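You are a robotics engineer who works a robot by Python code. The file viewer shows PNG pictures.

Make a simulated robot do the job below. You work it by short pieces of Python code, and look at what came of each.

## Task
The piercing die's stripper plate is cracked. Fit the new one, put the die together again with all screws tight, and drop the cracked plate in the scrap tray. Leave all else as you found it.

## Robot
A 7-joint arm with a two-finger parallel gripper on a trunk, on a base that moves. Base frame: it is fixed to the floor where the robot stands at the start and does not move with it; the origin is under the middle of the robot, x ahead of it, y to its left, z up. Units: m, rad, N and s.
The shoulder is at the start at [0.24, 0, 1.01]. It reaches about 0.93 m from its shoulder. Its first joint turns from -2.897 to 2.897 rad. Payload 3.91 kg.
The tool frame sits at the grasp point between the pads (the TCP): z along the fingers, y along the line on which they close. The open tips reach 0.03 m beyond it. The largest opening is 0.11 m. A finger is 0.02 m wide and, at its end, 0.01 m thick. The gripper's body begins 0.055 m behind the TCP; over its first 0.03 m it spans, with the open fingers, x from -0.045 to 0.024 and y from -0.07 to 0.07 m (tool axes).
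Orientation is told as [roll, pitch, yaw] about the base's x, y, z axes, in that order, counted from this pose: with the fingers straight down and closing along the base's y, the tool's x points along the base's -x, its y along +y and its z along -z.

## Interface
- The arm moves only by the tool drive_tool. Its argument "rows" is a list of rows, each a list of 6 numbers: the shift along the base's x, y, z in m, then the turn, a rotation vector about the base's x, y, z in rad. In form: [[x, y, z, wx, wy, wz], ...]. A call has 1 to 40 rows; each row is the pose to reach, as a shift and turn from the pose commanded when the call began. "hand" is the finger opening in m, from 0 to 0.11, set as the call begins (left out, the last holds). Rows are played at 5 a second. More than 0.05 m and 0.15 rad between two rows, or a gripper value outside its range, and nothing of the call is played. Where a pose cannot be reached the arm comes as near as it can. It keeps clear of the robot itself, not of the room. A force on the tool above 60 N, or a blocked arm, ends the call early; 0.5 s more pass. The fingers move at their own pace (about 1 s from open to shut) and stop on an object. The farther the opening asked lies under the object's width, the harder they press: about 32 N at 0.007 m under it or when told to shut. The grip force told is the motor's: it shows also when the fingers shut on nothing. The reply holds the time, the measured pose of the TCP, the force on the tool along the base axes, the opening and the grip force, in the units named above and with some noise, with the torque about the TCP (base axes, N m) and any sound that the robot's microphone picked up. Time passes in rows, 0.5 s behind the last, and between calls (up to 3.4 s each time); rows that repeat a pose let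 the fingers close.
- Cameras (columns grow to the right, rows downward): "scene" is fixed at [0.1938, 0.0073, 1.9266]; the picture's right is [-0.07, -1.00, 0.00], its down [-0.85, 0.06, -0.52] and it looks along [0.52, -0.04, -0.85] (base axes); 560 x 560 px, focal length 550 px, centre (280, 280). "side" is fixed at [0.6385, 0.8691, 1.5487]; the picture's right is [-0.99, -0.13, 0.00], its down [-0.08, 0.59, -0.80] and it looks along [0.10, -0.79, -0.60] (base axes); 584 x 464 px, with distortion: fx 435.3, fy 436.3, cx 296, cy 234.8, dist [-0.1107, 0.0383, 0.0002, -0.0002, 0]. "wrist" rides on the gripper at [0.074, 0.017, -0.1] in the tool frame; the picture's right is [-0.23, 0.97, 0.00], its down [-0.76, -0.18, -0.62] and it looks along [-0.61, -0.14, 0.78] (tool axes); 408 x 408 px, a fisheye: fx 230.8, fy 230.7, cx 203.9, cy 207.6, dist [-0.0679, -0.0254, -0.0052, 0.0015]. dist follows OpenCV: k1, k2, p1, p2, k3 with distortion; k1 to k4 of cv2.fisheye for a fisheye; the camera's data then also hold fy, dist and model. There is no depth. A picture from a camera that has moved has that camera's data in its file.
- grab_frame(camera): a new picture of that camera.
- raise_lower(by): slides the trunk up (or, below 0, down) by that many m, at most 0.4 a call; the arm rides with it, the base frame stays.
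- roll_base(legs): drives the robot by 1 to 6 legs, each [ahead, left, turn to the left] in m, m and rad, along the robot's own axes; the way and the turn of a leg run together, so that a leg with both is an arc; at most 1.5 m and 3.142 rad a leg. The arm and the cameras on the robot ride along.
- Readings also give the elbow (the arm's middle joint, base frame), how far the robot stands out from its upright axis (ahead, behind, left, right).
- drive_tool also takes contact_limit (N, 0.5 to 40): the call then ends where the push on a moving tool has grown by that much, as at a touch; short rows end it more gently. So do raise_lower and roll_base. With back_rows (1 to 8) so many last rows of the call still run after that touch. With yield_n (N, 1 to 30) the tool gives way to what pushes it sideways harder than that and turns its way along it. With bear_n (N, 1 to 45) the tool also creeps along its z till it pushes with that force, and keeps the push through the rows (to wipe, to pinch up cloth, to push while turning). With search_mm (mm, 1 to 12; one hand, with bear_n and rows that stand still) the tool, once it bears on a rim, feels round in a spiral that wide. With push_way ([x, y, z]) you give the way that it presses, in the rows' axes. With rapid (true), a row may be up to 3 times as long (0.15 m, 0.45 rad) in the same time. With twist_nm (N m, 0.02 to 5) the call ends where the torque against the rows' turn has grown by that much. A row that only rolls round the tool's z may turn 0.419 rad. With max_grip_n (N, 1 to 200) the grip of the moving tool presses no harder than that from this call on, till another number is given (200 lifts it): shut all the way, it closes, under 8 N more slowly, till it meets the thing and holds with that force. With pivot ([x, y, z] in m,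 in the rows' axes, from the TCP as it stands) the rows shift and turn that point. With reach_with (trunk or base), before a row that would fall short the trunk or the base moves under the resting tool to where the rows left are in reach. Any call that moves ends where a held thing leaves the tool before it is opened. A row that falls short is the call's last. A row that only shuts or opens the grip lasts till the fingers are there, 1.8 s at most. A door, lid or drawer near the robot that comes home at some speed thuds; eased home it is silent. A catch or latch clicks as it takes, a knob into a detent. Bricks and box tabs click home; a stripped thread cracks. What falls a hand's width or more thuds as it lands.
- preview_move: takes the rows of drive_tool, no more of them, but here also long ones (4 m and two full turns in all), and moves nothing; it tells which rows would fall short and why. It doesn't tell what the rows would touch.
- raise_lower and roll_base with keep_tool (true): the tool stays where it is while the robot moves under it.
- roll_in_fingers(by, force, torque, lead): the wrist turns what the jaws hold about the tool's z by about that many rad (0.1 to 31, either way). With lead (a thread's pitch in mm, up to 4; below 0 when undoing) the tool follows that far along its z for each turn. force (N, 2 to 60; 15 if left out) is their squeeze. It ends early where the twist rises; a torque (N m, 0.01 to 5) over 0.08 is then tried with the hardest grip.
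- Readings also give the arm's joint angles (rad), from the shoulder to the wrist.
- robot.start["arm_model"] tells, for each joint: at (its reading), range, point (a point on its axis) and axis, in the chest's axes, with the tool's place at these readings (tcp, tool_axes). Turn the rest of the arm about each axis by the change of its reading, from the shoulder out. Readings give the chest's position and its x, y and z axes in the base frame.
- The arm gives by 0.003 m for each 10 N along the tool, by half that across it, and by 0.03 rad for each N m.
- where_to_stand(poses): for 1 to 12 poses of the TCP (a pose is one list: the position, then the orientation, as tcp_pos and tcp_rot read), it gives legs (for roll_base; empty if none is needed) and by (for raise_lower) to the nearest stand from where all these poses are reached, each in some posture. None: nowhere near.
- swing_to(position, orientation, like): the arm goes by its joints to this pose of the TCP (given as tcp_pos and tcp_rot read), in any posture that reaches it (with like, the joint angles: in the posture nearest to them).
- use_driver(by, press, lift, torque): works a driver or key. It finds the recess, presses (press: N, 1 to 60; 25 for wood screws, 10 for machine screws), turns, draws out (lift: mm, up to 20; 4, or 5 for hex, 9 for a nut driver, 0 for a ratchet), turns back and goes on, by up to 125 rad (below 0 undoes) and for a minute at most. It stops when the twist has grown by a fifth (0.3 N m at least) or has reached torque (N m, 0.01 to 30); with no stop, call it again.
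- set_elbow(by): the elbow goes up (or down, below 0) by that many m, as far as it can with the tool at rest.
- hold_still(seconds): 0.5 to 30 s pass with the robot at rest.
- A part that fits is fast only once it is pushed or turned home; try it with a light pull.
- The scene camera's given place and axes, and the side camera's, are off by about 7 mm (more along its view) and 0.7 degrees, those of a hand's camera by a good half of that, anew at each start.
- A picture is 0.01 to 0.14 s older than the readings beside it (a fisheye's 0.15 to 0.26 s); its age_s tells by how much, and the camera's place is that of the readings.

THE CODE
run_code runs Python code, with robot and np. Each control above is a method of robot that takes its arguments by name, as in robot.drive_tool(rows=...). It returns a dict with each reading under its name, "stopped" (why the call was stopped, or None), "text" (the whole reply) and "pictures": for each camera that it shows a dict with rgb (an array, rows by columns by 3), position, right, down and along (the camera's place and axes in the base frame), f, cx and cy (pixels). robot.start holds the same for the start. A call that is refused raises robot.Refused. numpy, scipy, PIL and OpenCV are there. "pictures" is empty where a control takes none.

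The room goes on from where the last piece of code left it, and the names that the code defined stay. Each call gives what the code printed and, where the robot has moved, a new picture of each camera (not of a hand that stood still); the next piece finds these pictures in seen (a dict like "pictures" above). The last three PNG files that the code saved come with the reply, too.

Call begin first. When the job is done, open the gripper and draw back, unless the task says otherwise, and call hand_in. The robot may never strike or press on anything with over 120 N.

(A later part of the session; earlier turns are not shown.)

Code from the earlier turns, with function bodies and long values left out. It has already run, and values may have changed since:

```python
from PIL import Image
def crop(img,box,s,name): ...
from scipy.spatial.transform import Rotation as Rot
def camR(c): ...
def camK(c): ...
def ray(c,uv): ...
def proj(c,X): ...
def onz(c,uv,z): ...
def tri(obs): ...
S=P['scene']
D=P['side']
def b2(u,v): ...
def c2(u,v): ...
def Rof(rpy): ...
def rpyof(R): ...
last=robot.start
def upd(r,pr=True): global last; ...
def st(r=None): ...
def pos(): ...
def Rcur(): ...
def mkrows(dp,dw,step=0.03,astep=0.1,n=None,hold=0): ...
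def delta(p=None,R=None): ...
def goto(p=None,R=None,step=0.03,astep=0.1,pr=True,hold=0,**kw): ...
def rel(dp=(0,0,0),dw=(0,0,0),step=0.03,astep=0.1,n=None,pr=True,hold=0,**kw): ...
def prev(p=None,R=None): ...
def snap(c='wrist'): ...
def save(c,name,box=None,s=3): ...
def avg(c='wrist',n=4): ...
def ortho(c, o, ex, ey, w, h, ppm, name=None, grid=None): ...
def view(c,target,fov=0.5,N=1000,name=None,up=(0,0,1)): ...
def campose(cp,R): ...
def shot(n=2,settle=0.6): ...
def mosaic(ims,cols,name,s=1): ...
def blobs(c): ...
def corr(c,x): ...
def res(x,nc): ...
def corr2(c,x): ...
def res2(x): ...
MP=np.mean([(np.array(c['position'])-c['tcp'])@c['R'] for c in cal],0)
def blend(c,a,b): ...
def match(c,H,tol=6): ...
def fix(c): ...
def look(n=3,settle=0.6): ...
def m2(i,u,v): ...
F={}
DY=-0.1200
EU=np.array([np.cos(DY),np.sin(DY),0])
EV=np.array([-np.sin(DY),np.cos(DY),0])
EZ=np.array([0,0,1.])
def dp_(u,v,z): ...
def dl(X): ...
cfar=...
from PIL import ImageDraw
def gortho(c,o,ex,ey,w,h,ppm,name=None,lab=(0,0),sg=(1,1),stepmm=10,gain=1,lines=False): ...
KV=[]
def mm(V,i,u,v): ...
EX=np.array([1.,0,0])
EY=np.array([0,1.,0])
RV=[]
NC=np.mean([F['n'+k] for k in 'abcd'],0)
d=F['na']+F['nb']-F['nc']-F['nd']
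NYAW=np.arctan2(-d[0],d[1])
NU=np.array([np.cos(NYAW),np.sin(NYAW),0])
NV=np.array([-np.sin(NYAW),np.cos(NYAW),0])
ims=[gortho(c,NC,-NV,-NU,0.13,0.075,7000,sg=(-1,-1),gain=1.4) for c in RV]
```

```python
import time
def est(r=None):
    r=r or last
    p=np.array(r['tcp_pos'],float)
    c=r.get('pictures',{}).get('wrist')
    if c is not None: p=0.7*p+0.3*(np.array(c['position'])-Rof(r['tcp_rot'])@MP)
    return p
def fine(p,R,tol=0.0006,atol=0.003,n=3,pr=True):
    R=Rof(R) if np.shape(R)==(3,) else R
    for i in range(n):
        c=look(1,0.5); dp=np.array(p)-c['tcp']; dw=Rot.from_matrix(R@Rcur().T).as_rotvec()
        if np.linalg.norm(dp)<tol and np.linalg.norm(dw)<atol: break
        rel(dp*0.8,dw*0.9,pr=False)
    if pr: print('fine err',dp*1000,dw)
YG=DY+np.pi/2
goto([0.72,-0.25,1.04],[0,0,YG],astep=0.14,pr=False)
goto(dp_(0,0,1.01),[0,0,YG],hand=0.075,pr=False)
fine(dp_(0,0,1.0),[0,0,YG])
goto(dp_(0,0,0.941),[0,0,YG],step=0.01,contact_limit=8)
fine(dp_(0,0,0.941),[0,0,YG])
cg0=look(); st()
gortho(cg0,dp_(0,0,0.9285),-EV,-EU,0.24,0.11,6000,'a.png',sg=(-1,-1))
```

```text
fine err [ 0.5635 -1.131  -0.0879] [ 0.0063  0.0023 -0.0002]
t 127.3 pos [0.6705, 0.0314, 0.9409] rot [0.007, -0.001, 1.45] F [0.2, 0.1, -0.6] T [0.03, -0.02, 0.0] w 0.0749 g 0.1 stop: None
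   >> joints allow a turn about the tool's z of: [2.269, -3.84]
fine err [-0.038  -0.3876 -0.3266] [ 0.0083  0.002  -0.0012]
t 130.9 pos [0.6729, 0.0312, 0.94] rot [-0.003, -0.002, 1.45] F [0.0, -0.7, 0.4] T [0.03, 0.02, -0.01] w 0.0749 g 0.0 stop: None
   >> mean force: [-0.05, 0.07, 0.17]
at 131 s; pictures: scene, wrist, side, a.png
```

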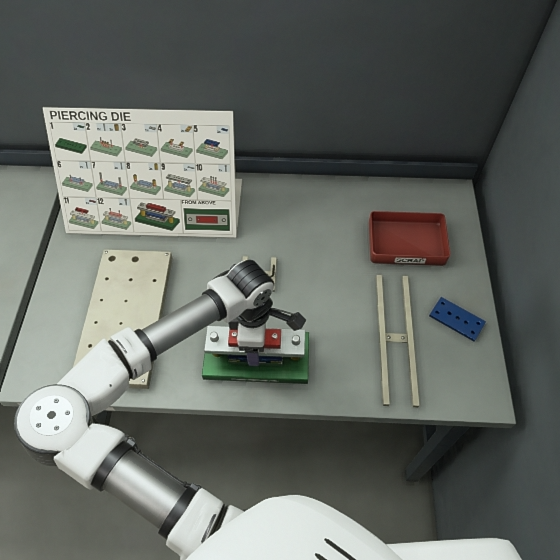

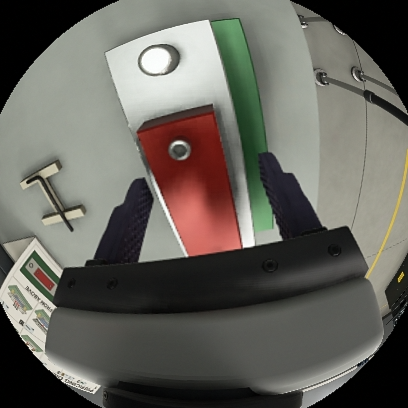

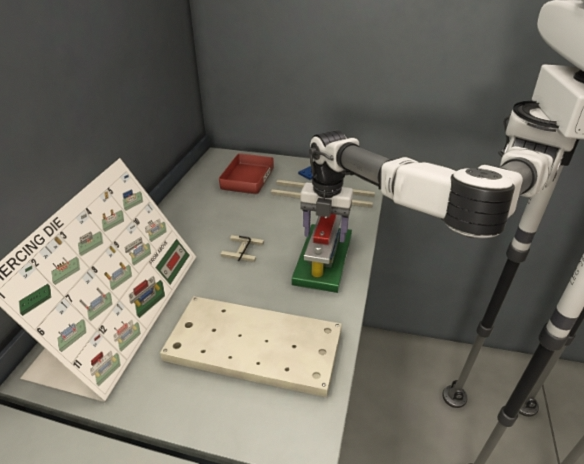

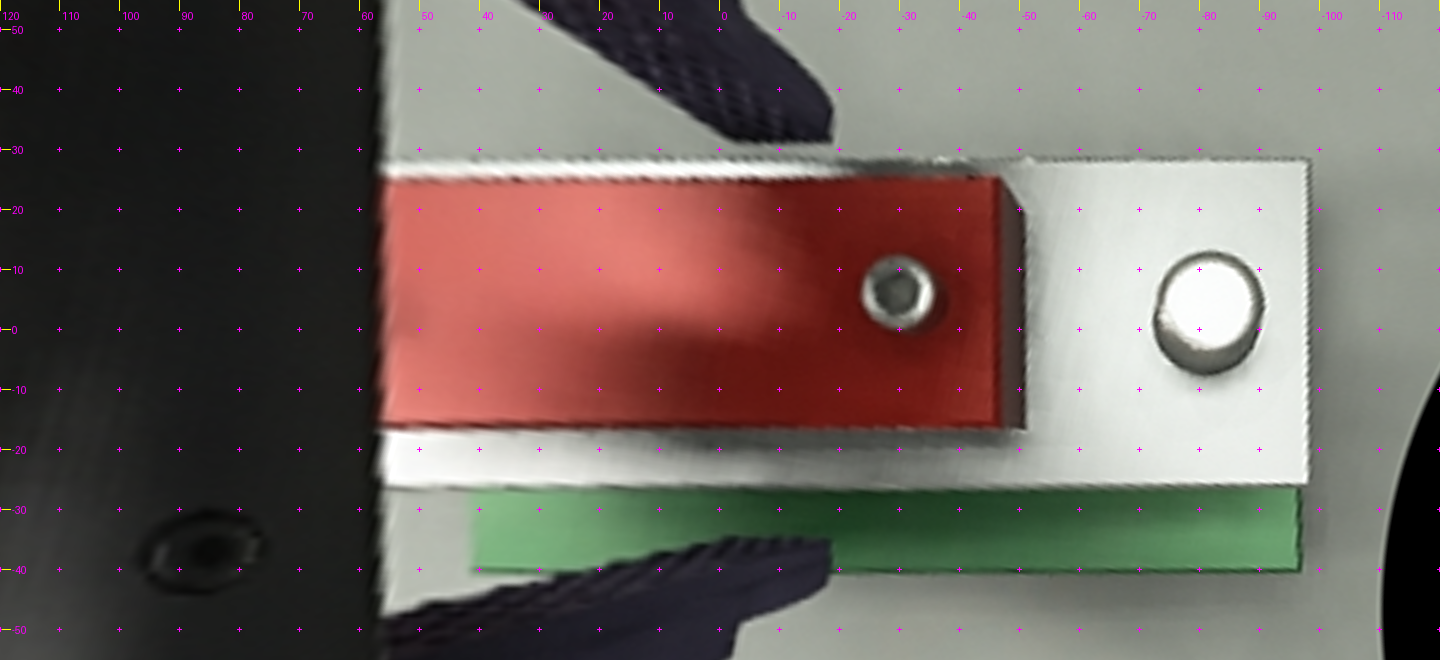

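```python
def grip(w,n=6,pr=True,**kw): return upd(robot.drive_tool(rows=[[0]*6]*n,hand=w,**kw),pr)
def hs(s=1.0,pr=True): return upd(robot.hold_still(seconds=s),pr)
grip(0.0,8)
cg1=look(); st()
rel((0,0,0.004),step=0.001,contact_limit=30,hold=3)
```

```text
t 133.3 pos [0.6732, 0.0312, 0.9401] rot [0.003, -0.003, 1.45] F [0.5, 0.8, 0.6] T [0.02, 0.0, -0.02] w 0.0558 g 31.8 stop: None
   >> mean force: [0.09, -0.01, -0.05]
   >> joints allow a turn about the tool's z of: [2.269, -3.84]
t 133.9 pos [0.6732, 0.0312, 0.9401] rot [0.003, -0.003, 1.45] F [0.3, 1.0, 0.4] T [0.0, -0.01, 0.02] w 0.0558 g 31.8 stop: None
   >> mean force: [0.18, -0.04, -0.15]
t 135.5 pos [0.6731, 0.0317, 0.9407] rot [0.005, -0.003, 1.45] F [-1.3, 0.1, -10.0] T [-0.02, 0.03, 0.0] w 0.0558 g 31.9 stop: None
   >> mean force: [-1.34, -0.01, -10.09]
   >> joints allow a turn about the tool's z of: [2.269, -3.84]
at 136 s; pictures: scene, wrist, side
```

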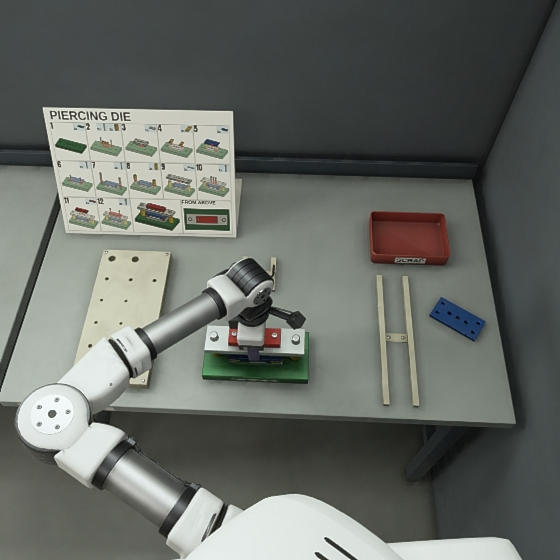

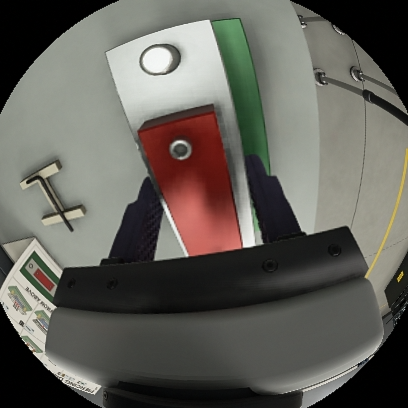

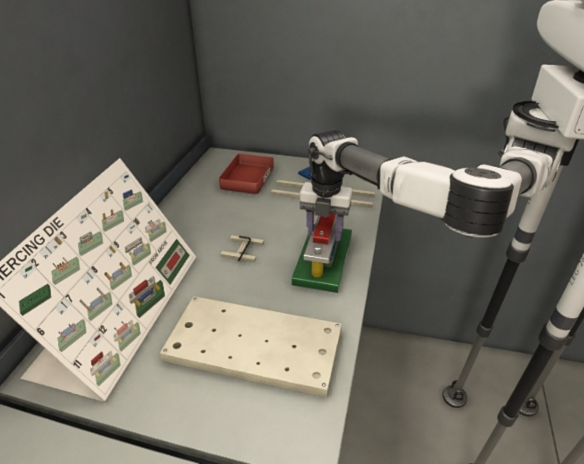

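```python
for i in range(3):
    r=rel((0,0,0.004),step=0.001,contact_limit=15,hold=3)
    if r['stopped'] or r['contact_force'][2]<-24: break
```

```text
t 137.1 pos [0.6728, 0.032, 0.9459] rot [0.005, -0.001, 1.45] F [-0.5, -1.9, -9.9] T [-0.04, 0.04, 0.0] w 0.0558 g 31.6 stop: None
   >> mean force: [-0.58, -0.92, -9.91]
   >> joints allow a turn about the tool's z of: [2.269, -3.84]
t 138.7 pos [0.6743, 0.0306, 0.9501] rot [0.005, -0.003, 1.45] F [-0.8, -0.5, -9.4] T [-0.02, -0.01, -0.01] w 0.0558 g 31.0 stop: None
   >> mean force: [-1.14, -0.53, -9.71]
   >> joints allow a turn about the tool's z of: [2.269, -3.84]
t 140.3 pos [0.6732, 0.0324, 0.9567] rot [0.005, -0.003, 1.45] F [-1.6, -1.2, -8.6] T [-0.01, 0.02, -0.01] w 0.0558 g 31.7 stop: None
   >> mean force: [-1.24, -0.71, -9.19]
   >> joints allow a turn about the tool's z of: [2.269, -3.84]
at 140 s; pictures: scene, wrist, side
```

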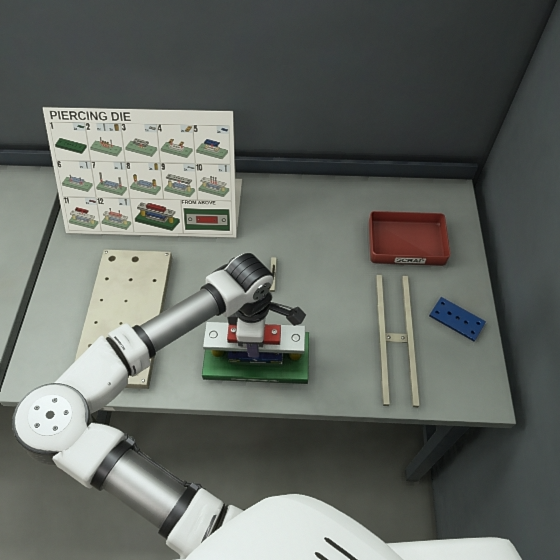

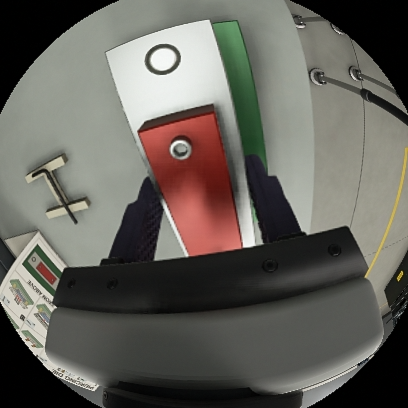

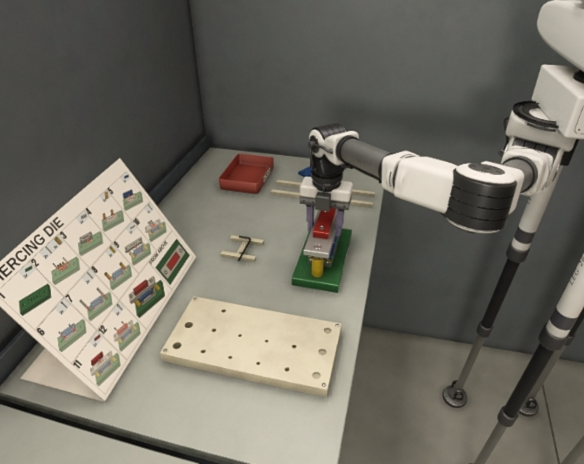

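```python
REFTOP=[look()]
for dz in (0.008,0.005,0.005,0.006,0.03):
    r=rel((0,0,dz),step=0.002,contact_limit=12,hold=3)
    REFTOP.append(look())
    if r['stopped']: break
mosaic(REFTOP,3,'a.png',1.3)
sd=avg('side',6); save(sd,'b.png',(280,170,370,300),9)
sn=avg('scene',6); save(sn,'c.png',(195,270,325,390),9)
```

```text
t 142.5 pos [0.6738, 0.0324, 0.9643] rot [0.005, -0.003, 1.45] F [-1.2, -0.7, -9.2] T [0.01, 0.01, 0.01] w 0.0558 g 31.8 stop: None
   >> mean force: [-0.37, 0.06, -9.29]
   >> joints allow a turn about the tool's z of: [2.269, -3.84]
t 144.5 pos [0.674, 0.0315, 0.969] rot [0.003, -0.003, 1.45] F [0.5, 0.1, -10.3] T [0.01, 0.0, 0.01] w 0.0558 g 32.1 stop: None
   >> mean force: [0.55, 0.23, -9.41]
   >> joints allow a turn about the tool's z of: [2.269, -3.84]
t 146.5 pos [0.6733, 0.0312, 0.9734] rot [0.003, -0.003, 1.45] F [0.0, 0.9, -9.4] T [-0.02, 0.03, 0.01] w 0.0558 g 32.2 stop: None
   >> mean force: [-0.25, 0.06, -9.39]
   >> joints allow a turn about the tool's z of: [2.269, -3.84]
t 148.5 pos [0.6737, 0.0315, 0.9805] rot [0.003, -0.003, 1.45] F [-0.5, -0.1, -10.5] T [-0.01, -0.01, 0.01] w 0.0558 g 31.9 stop: None
   >> mean force: [-0.28, 0.31, -9.35]
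   >> joints allow a turn about the tool's z of: [2.269, -3.84]
t 152.9 pos [0.6737, 0.031, 1.0104] rot [0.003, -0.003, 1.45] F [0.0, 0.0, -9.6] T [-0.02, 0.01, 0.0] w 0.0558 g 31.7 stop: None
   >> mean force: [0.46, 0.13, -9.4]
   >> joints allow a turn about the tool's z of: [2.269, -3.84]
at 154 s; pictures: scene, wrist, side, a.png, b.png, c.png
```

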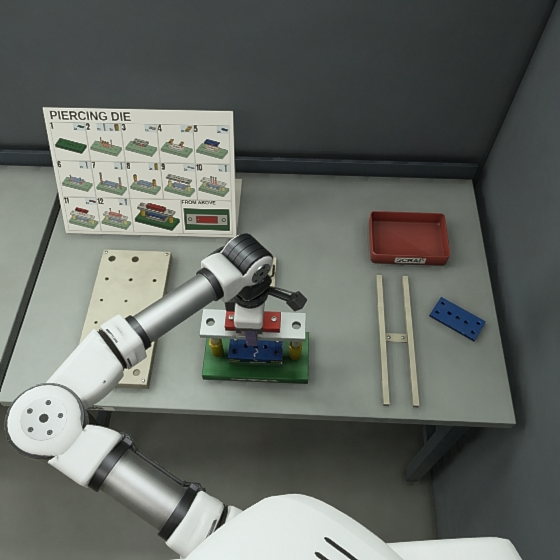

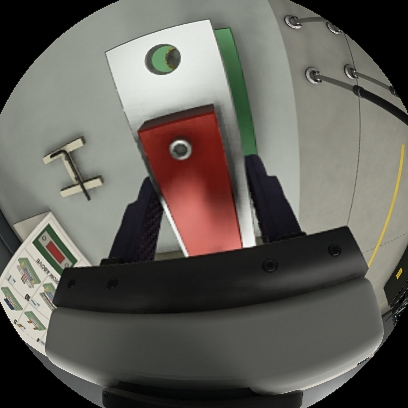

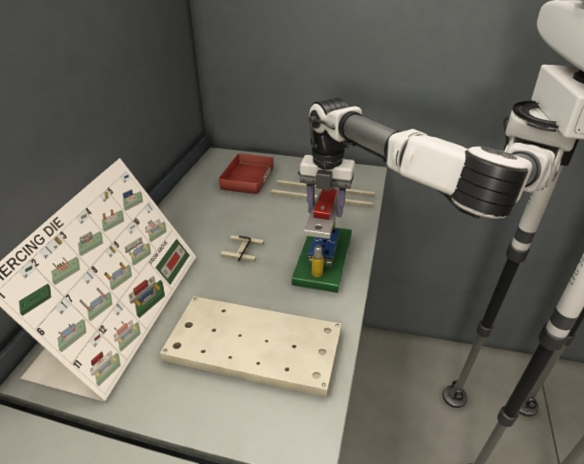

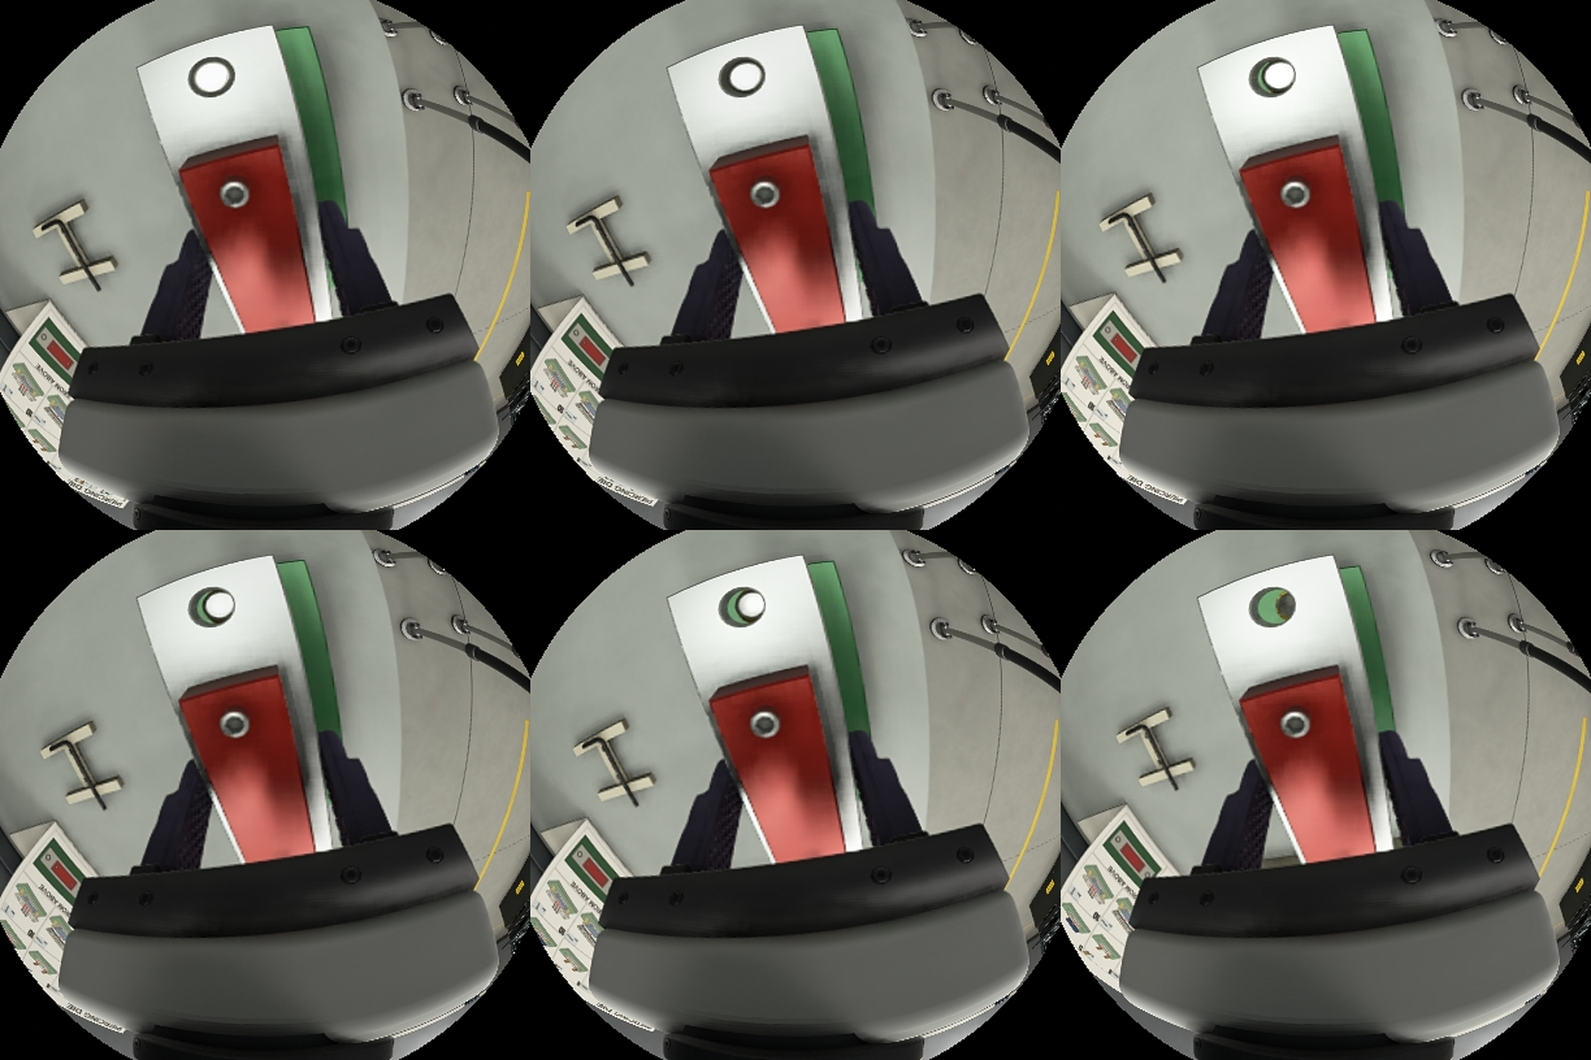

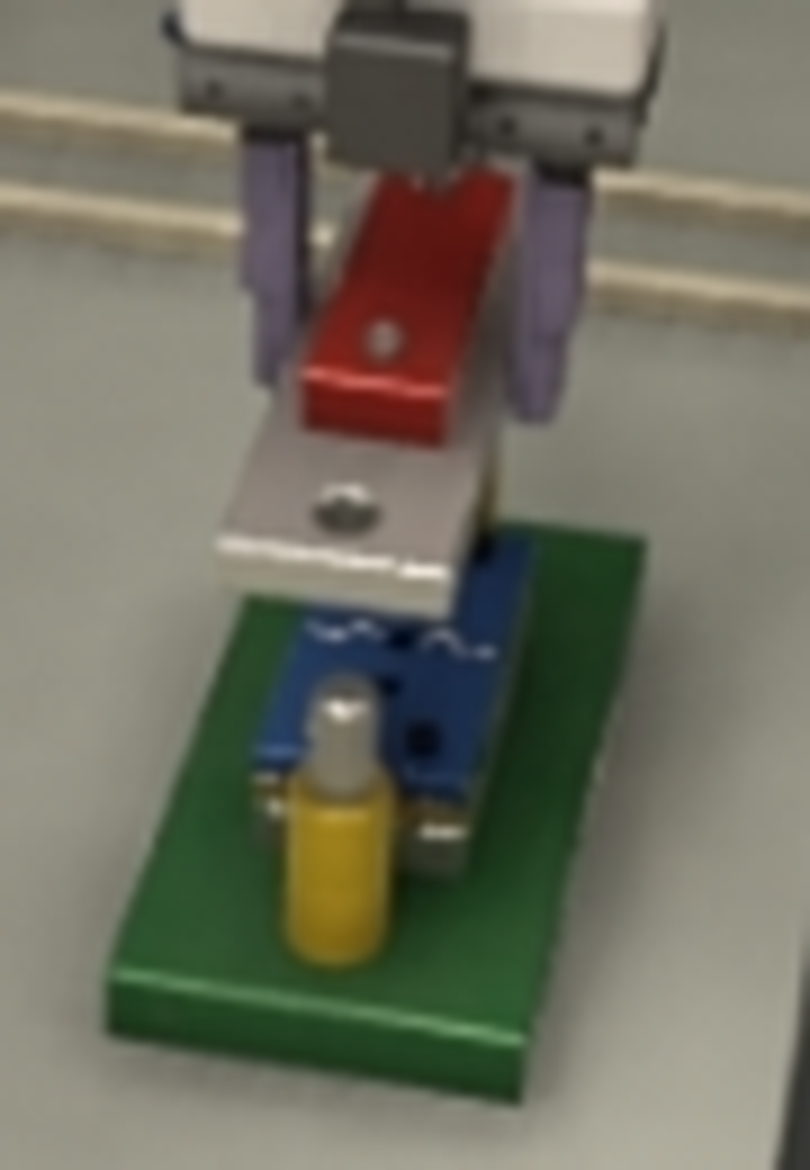

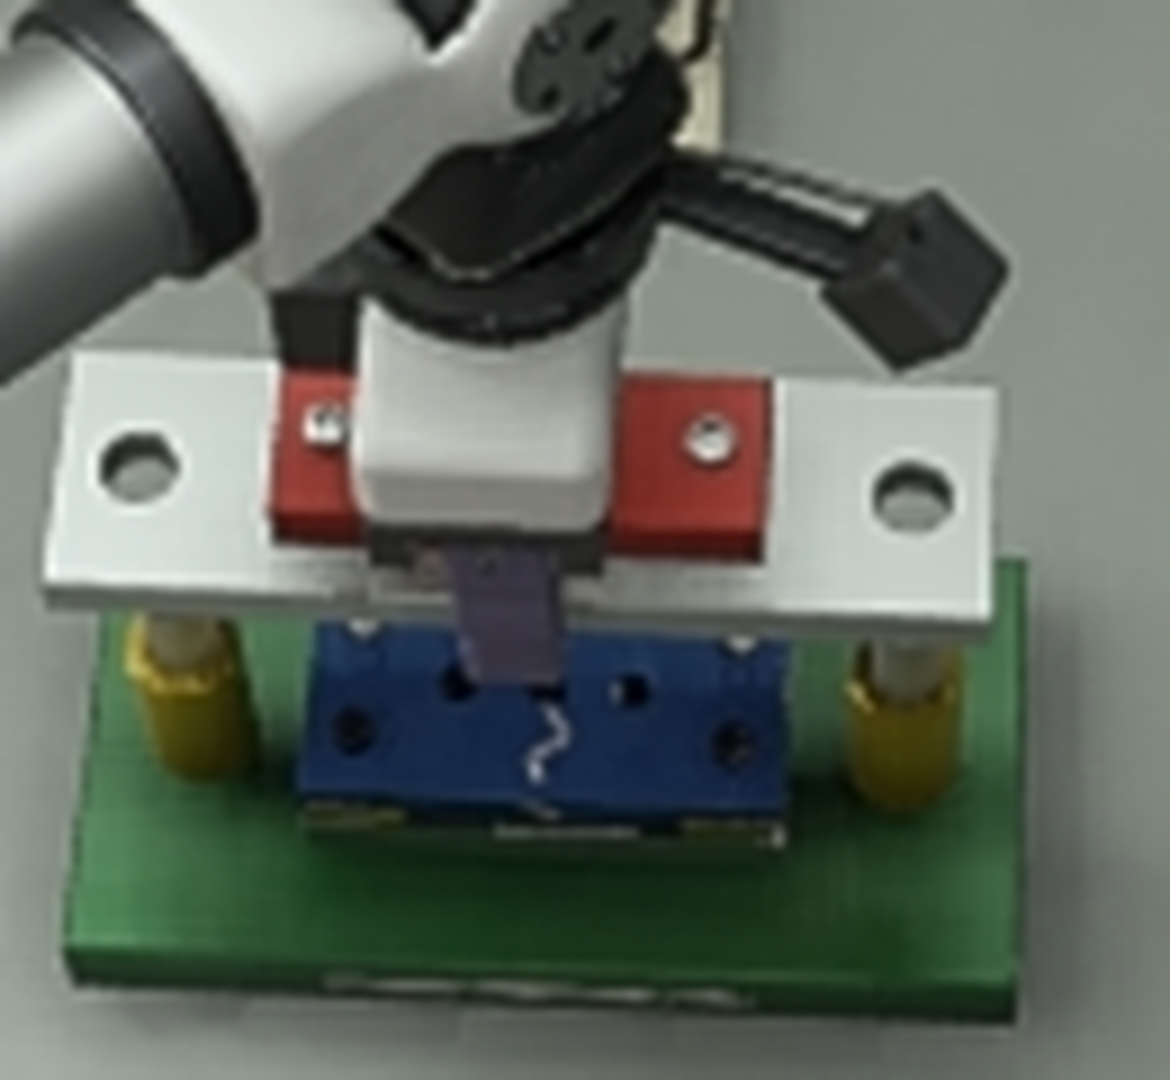

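```python
rel((0,0,0.08),step=0.02,pr=False)
Rs=Rof([0.25,0,0])
r=prev([0.68,0.25,1.28],Rof([0,0,np.pi]))
r=prev([0.68,0.25,1.28],Rot.from_rotvec([0.25,0,0]).as_matrix()@Rof([0,0,3.0]))
r=prev([0.68,0.22,1.25],Rot.from_rotvec([0.35,0,0]).as_matrix()@Rof([0,0,2.6]))
```

```text
every row is in reach
would fall short: row 11 (row 11: the arm would meet the robot's body; short by 0.019 m and 0.105 rad; another posture of the arm reaches the last pose; with reach_with the robot looks for a place from which the rows are in reach)
every row is in reach
at 155 s; pictures: scene, wrist, side
```

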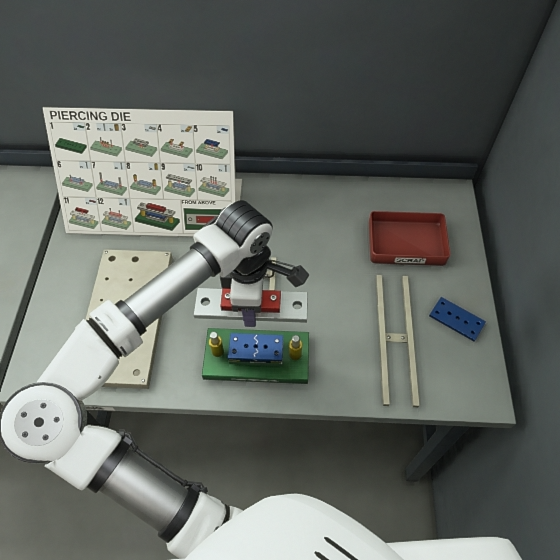

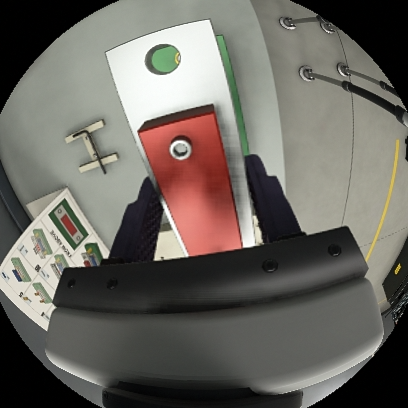

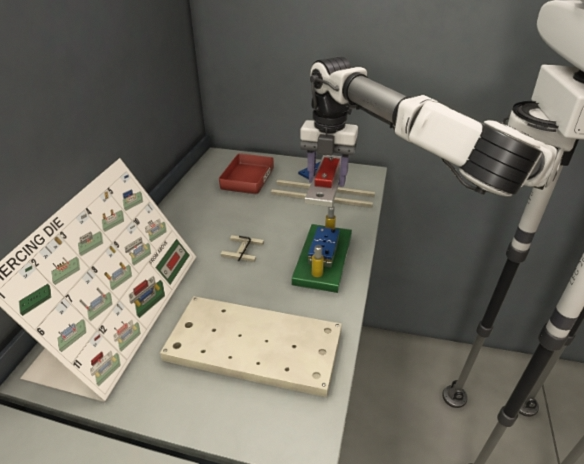

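```python
Rs=Rot.from_rotvec([0.33,0,0]).as_matrix()@Rof([0,0,2.9])
r=prev([0.72,0.17,1.26],Rs)
if 'every' in r['text']:
    goto([0.72,0.17,1.26],Rs,step=0.02,astep=0.07); hs(1)
    sd=avg('side',6); X=pos()+Rcur()[:,2]*0.026
    Rt=Rcur()
    gortho(sd,X,-Rt[:,0],Rt[:,2],0.24,0.14,5500,'a.png',gain=1.3)
    print((np.array(sd['position'])-X)@Rt)
```

```text
every row is in reach
t 160.6 pos [0.7197, 0.1696, 1.2607] rot [-0.325, -0.077, 2.915] F [-0.5, -0.1, -9.1] T [-0.01, 0.0, -0.03] w 0.0558 g 32.1 stop: None
   >> joints allow a turn about the tool's z of: [3.142, -2.793]
t 161.6 pos [0.7211, 0.1701, 1.2598] rot [-0.325, -0.077, 2.915] F [0.7, -0.7, -9.0] T [-0.01, 0.0, 0.01] w 0.0558 g 32.2 stop: None
   >> mean force: [-0.04, 0.04, -9.88]
[-0.259  -0.714  -0.0701]
at 162 s; pictures: scene, wrist, side, a.png
```

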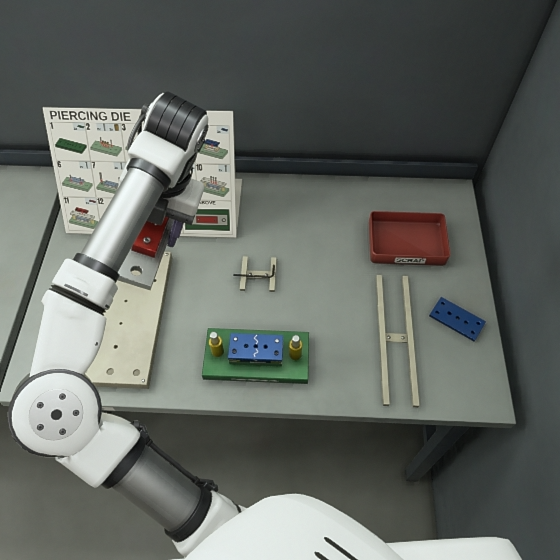

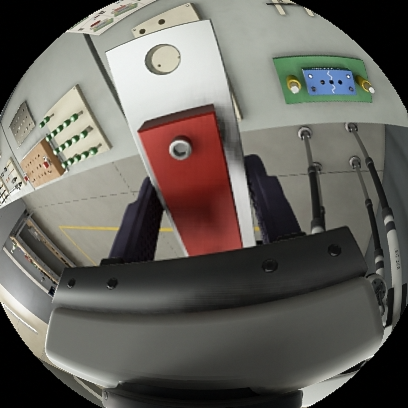

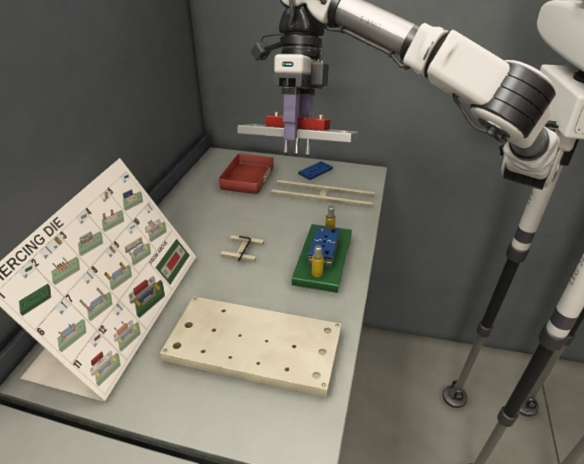

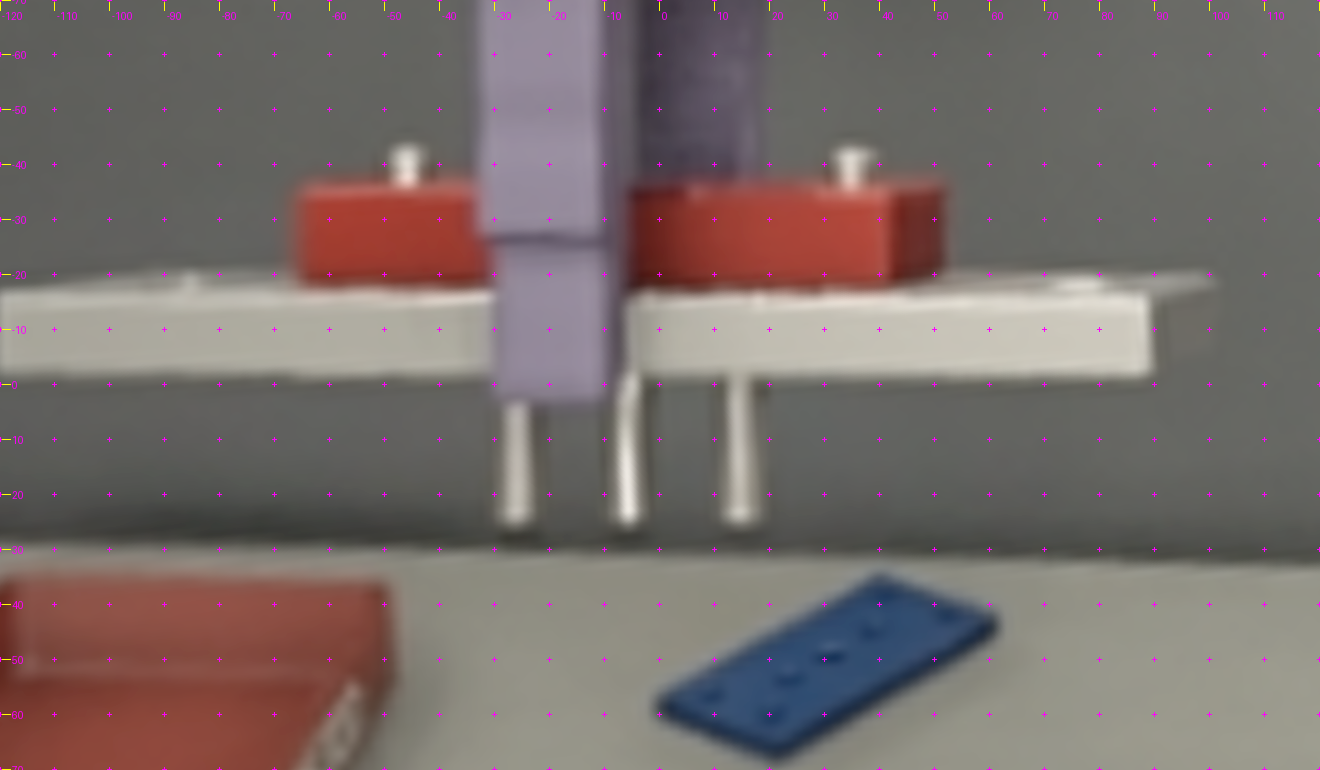

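```python
goto([0.72,0.0,1.10],[0,0,1.45],step=0.02,astep=0.07)
for n,a,b in [('tray NL',(371,253),(263.5,184.5)),('tray FL',(370,211),(219.5,178.5)),('tray NR',(449,256),(273.5,157.5)),('tray FR',(445,213),(239,153.5))]:
    print(n,*tri([(S,a),(D,b)]))
r=robot.where_to_stand(poses=[[0.95,-0.36,0.90,0,0,-0.1],[0.95,-0.36,1.0,0,0,-0.1],[0.672,0.03,0.93,0,0,1.45],[0.73,-0.415,0.87,0,0,0.88],[0.82,0.37,0.9,0,0,1.45]]); print(r['text'])
print(last['text'])
```

```text
t 166.4 pos [0.7209, -0.0002, 1.1004] rot [0.003, -0.001, 1.449] F [0.4, -0.2, -10.7] T [-0.01, 0.0, 0.03] w 0.0558 g 32.2 stop: None
   >> joints allow a turn about the tool's z of: [2.269, -3.84]
tray NL [ 0.8819 -0.2477  0.8876] [array([-0. ,  0.4]), array([-0.3, -0.2])]
tray FL [ 1.018  -0.268   0.8812] [array([ 0.3, -3.2]), array([1.9, 1.6])]
tray NR [ 0.8758 -0.4291  0.8813] [array([ 0.4, -3.4]), array([1.8, 1.4])]
tray FR [ 0.9999 -0.4481  0.8798] [array([ 0.3, -2.9]), array([1.5, 1.3])]
legs: [[0.225, -0.075, 0.0], [0.0, 0.0, -0.262]]
by: 0.0
time_s: 166.4
tcp_pos: [0.7209, -0.0002, 1.1004]
tcp_rot: [0.003, -0.001, 1.449]
contact_force: [0.4, -0.2, -10.7]
torque: [-0.01, 0.0, 0.03]
width: 0.0558
grip_force: 32.2
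joint angles: [-0.927, 1.82, 1.335, 1.777, 1.272, 1.745, 0.789]
elbow: [0.4752, 0.2564, 1.2315]
joints allow a turn about the tool's z of: [2.269, -3.84]
trunk travel left (down, up): [-0.649, 0.033]
robot x, y, heading: [0.0, -0.0014, -0.004]
stands out: [0.779, 0.34, 0.34, 0.34]
chest position: [0.1406, 0.0012, 1.1364]
chest axes: [[1.0, 0.0, -0.0008], [0.0, 1.0, -0.0001], [0.0008, 0.0001, 1.0]]
at 166 s; pictures: scene, wrist, side
```

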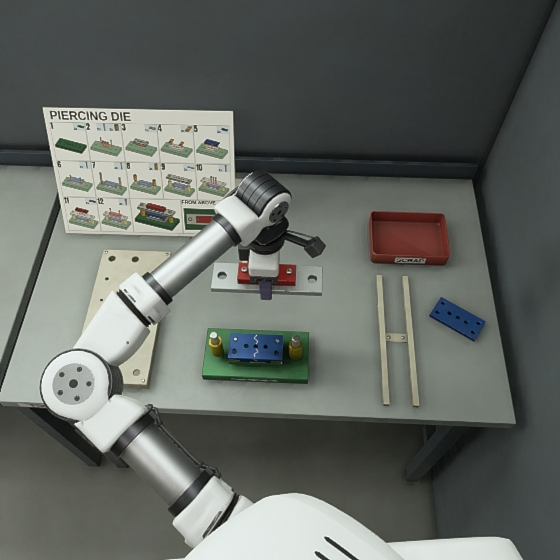

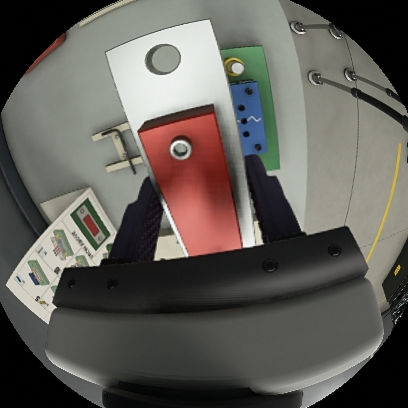

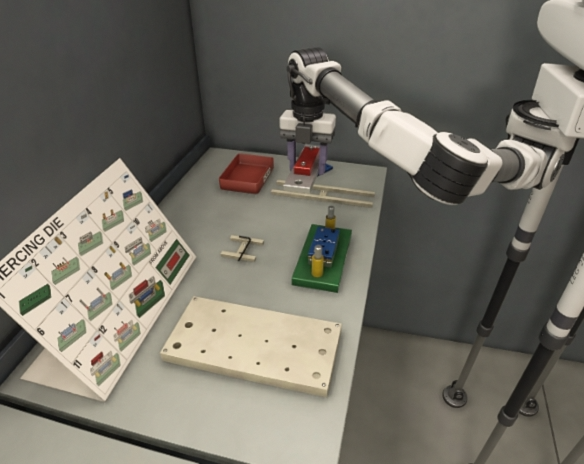

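```python
r=upd(robot.roll_base(legs=[[0.11,-0.04,0.0]])); print(r['robot x, y, heading'])
prev([0.9,-0.3,1.04],[0,0,-0.1])
goto([0.88,-0.25,1.04],[0,0,-0.1],step=0.02,astep=0.07)
TV=[look()]
goto([0.94,-0.44,1.02],[0,0,-0.1],step=0.02,astep=0.07)
TV.append(look())
goto([0.95,-0.35,0.99],[0,0,-0.1],step=0.02,astep=0.07)
TV.append(look())
mosaic(TV,2,'a.png',2)
```

```text
t 174.6 pos [0.8313, -0.0391, 1.0995] rot [0.003, -0.001, 1.45] F [-0.1, 0.1, -9.9] T [0.02, 0.03, -0.03] w 0.0558 g 32.2 stop: None
[0.1109, -0.0395, 0.003]
every row is in reach
t 179.9 pos [0.8787, -0.2514, 1.0394] rot [0.003, -0.002, -0.102] F [0.1, 0.4, -9.9] T [0.0, -0.01, 0.0] w 0.0558 g 32.1 stop: None
   >> joints allow a turn about the tool's z of: [0.873, -5.236]
t 183.3 pos [0.9411, -0.4401, 1.0199] rot [0.001, -0.001, -0.101] F [0.6, 0.3, -9.6] T [0.02, -0.02, 0.01] w 0.0558 g 32.0 stop: None
   >> joints allow a turn about the tool's z of: [0.524, -5.411]
t 185.5 pos [0.9504, -0.3496, 0.9896] rot [-0.005, 0.006, -0.099] F [-0.3, 0.1, -9.3] T [0.04, -0.02, 0.0] w 0.0558 g 32.3 stop: None
   >> joints allow a turn about the tool's z of: [0.698, -5.236]
at 186 s; pictures: scene, wrist, side, a.png
```

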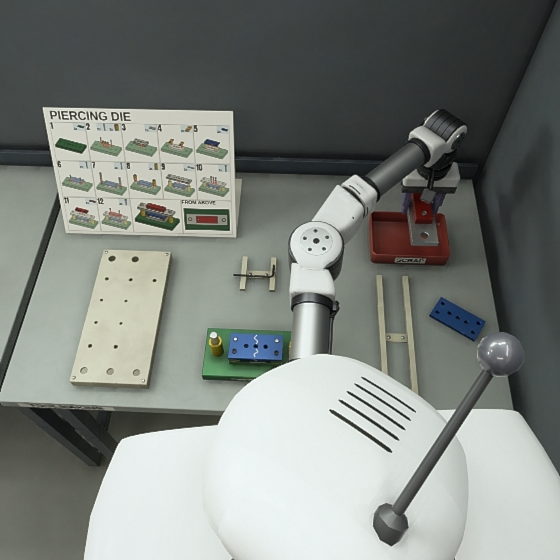

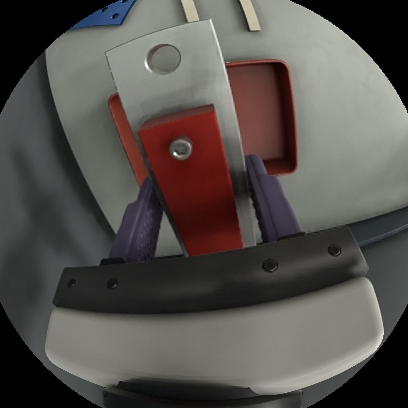

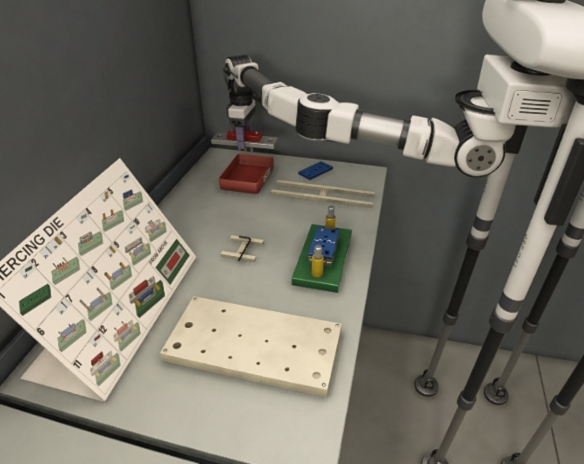

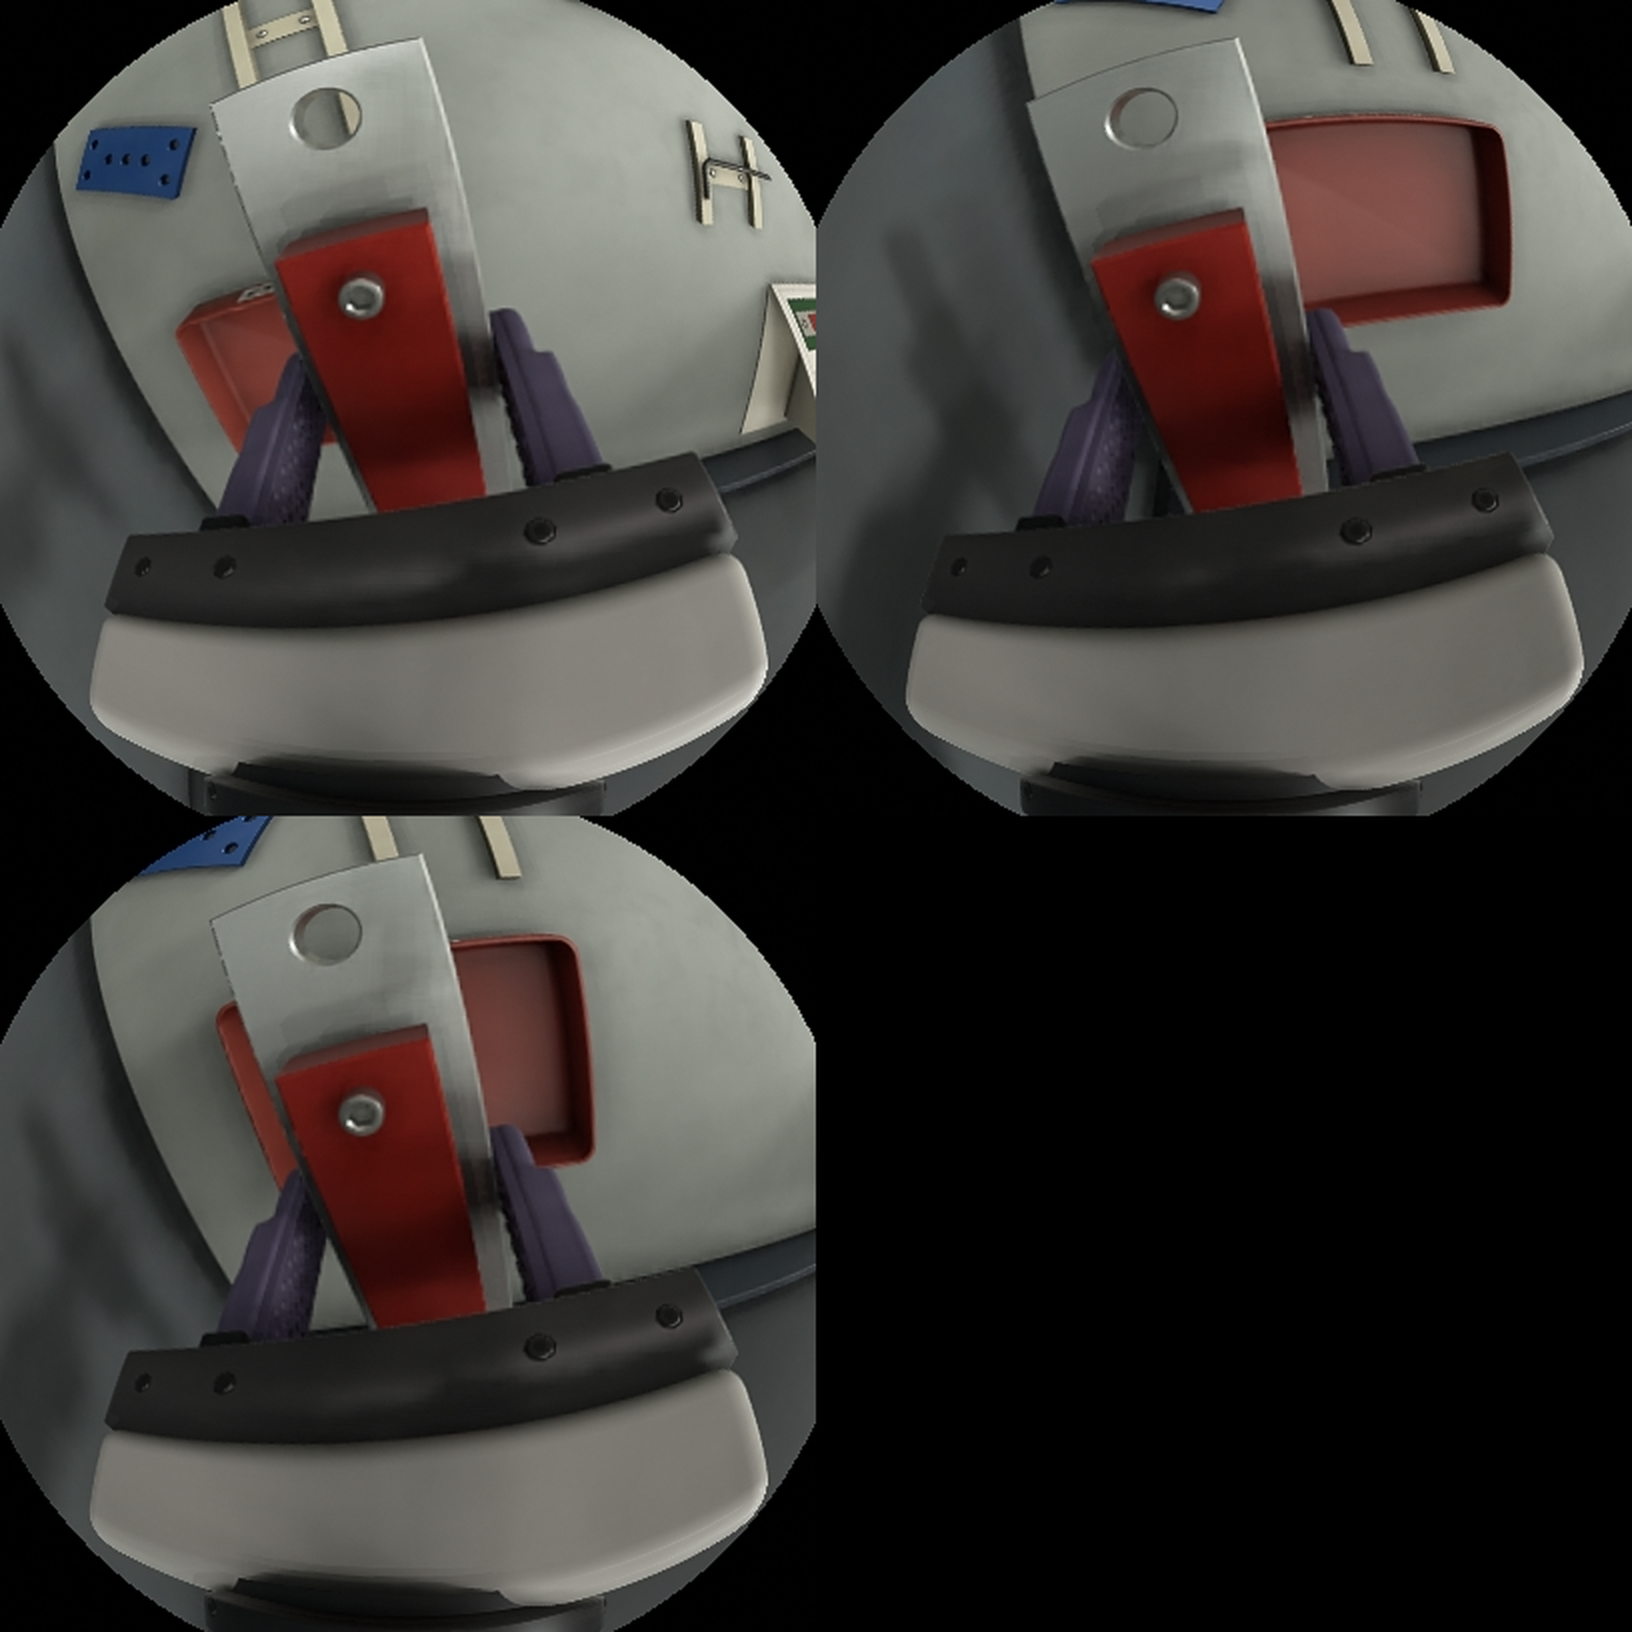

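```python
for n,l in dict(NL=[None,(1497,125),(572,941)],FL=[None,(1506,301),(591,1158)],NR=[(180,331),None,(220,1015)],floorFL=[None,(1481,282),(567,1131)],rail=[None,(1454,70),(521,877)]).items():
    X,e=tri([mm(TV,i,*p) for i,p in enumerate(l) if p]); print(n,X,np.abs(e).max())
ims=[gortho(c,[0.945,-0.355,0.88],-EY,-EX,0.24,0.2,3300,lab=(-0.355,0.945),sg=(-1,-1),stepmm=20,gain=1.3) for c in TV]
mosaic(ims,2,'a.png')
```

```text
NL [ 0.8964 -0.2491  0.8762] 1.3
FL [ 1.0215 -0.2642  0.8761] 0.1
NR [ 0.8786 -0.4237  0.8736] 0.3
floorFL [ 1.0194 -0.269   0.845 ] 0.5
rail [ 0.8558 -0.2564  0.8541] 1.0
at 186 s; pictures: a.png
```

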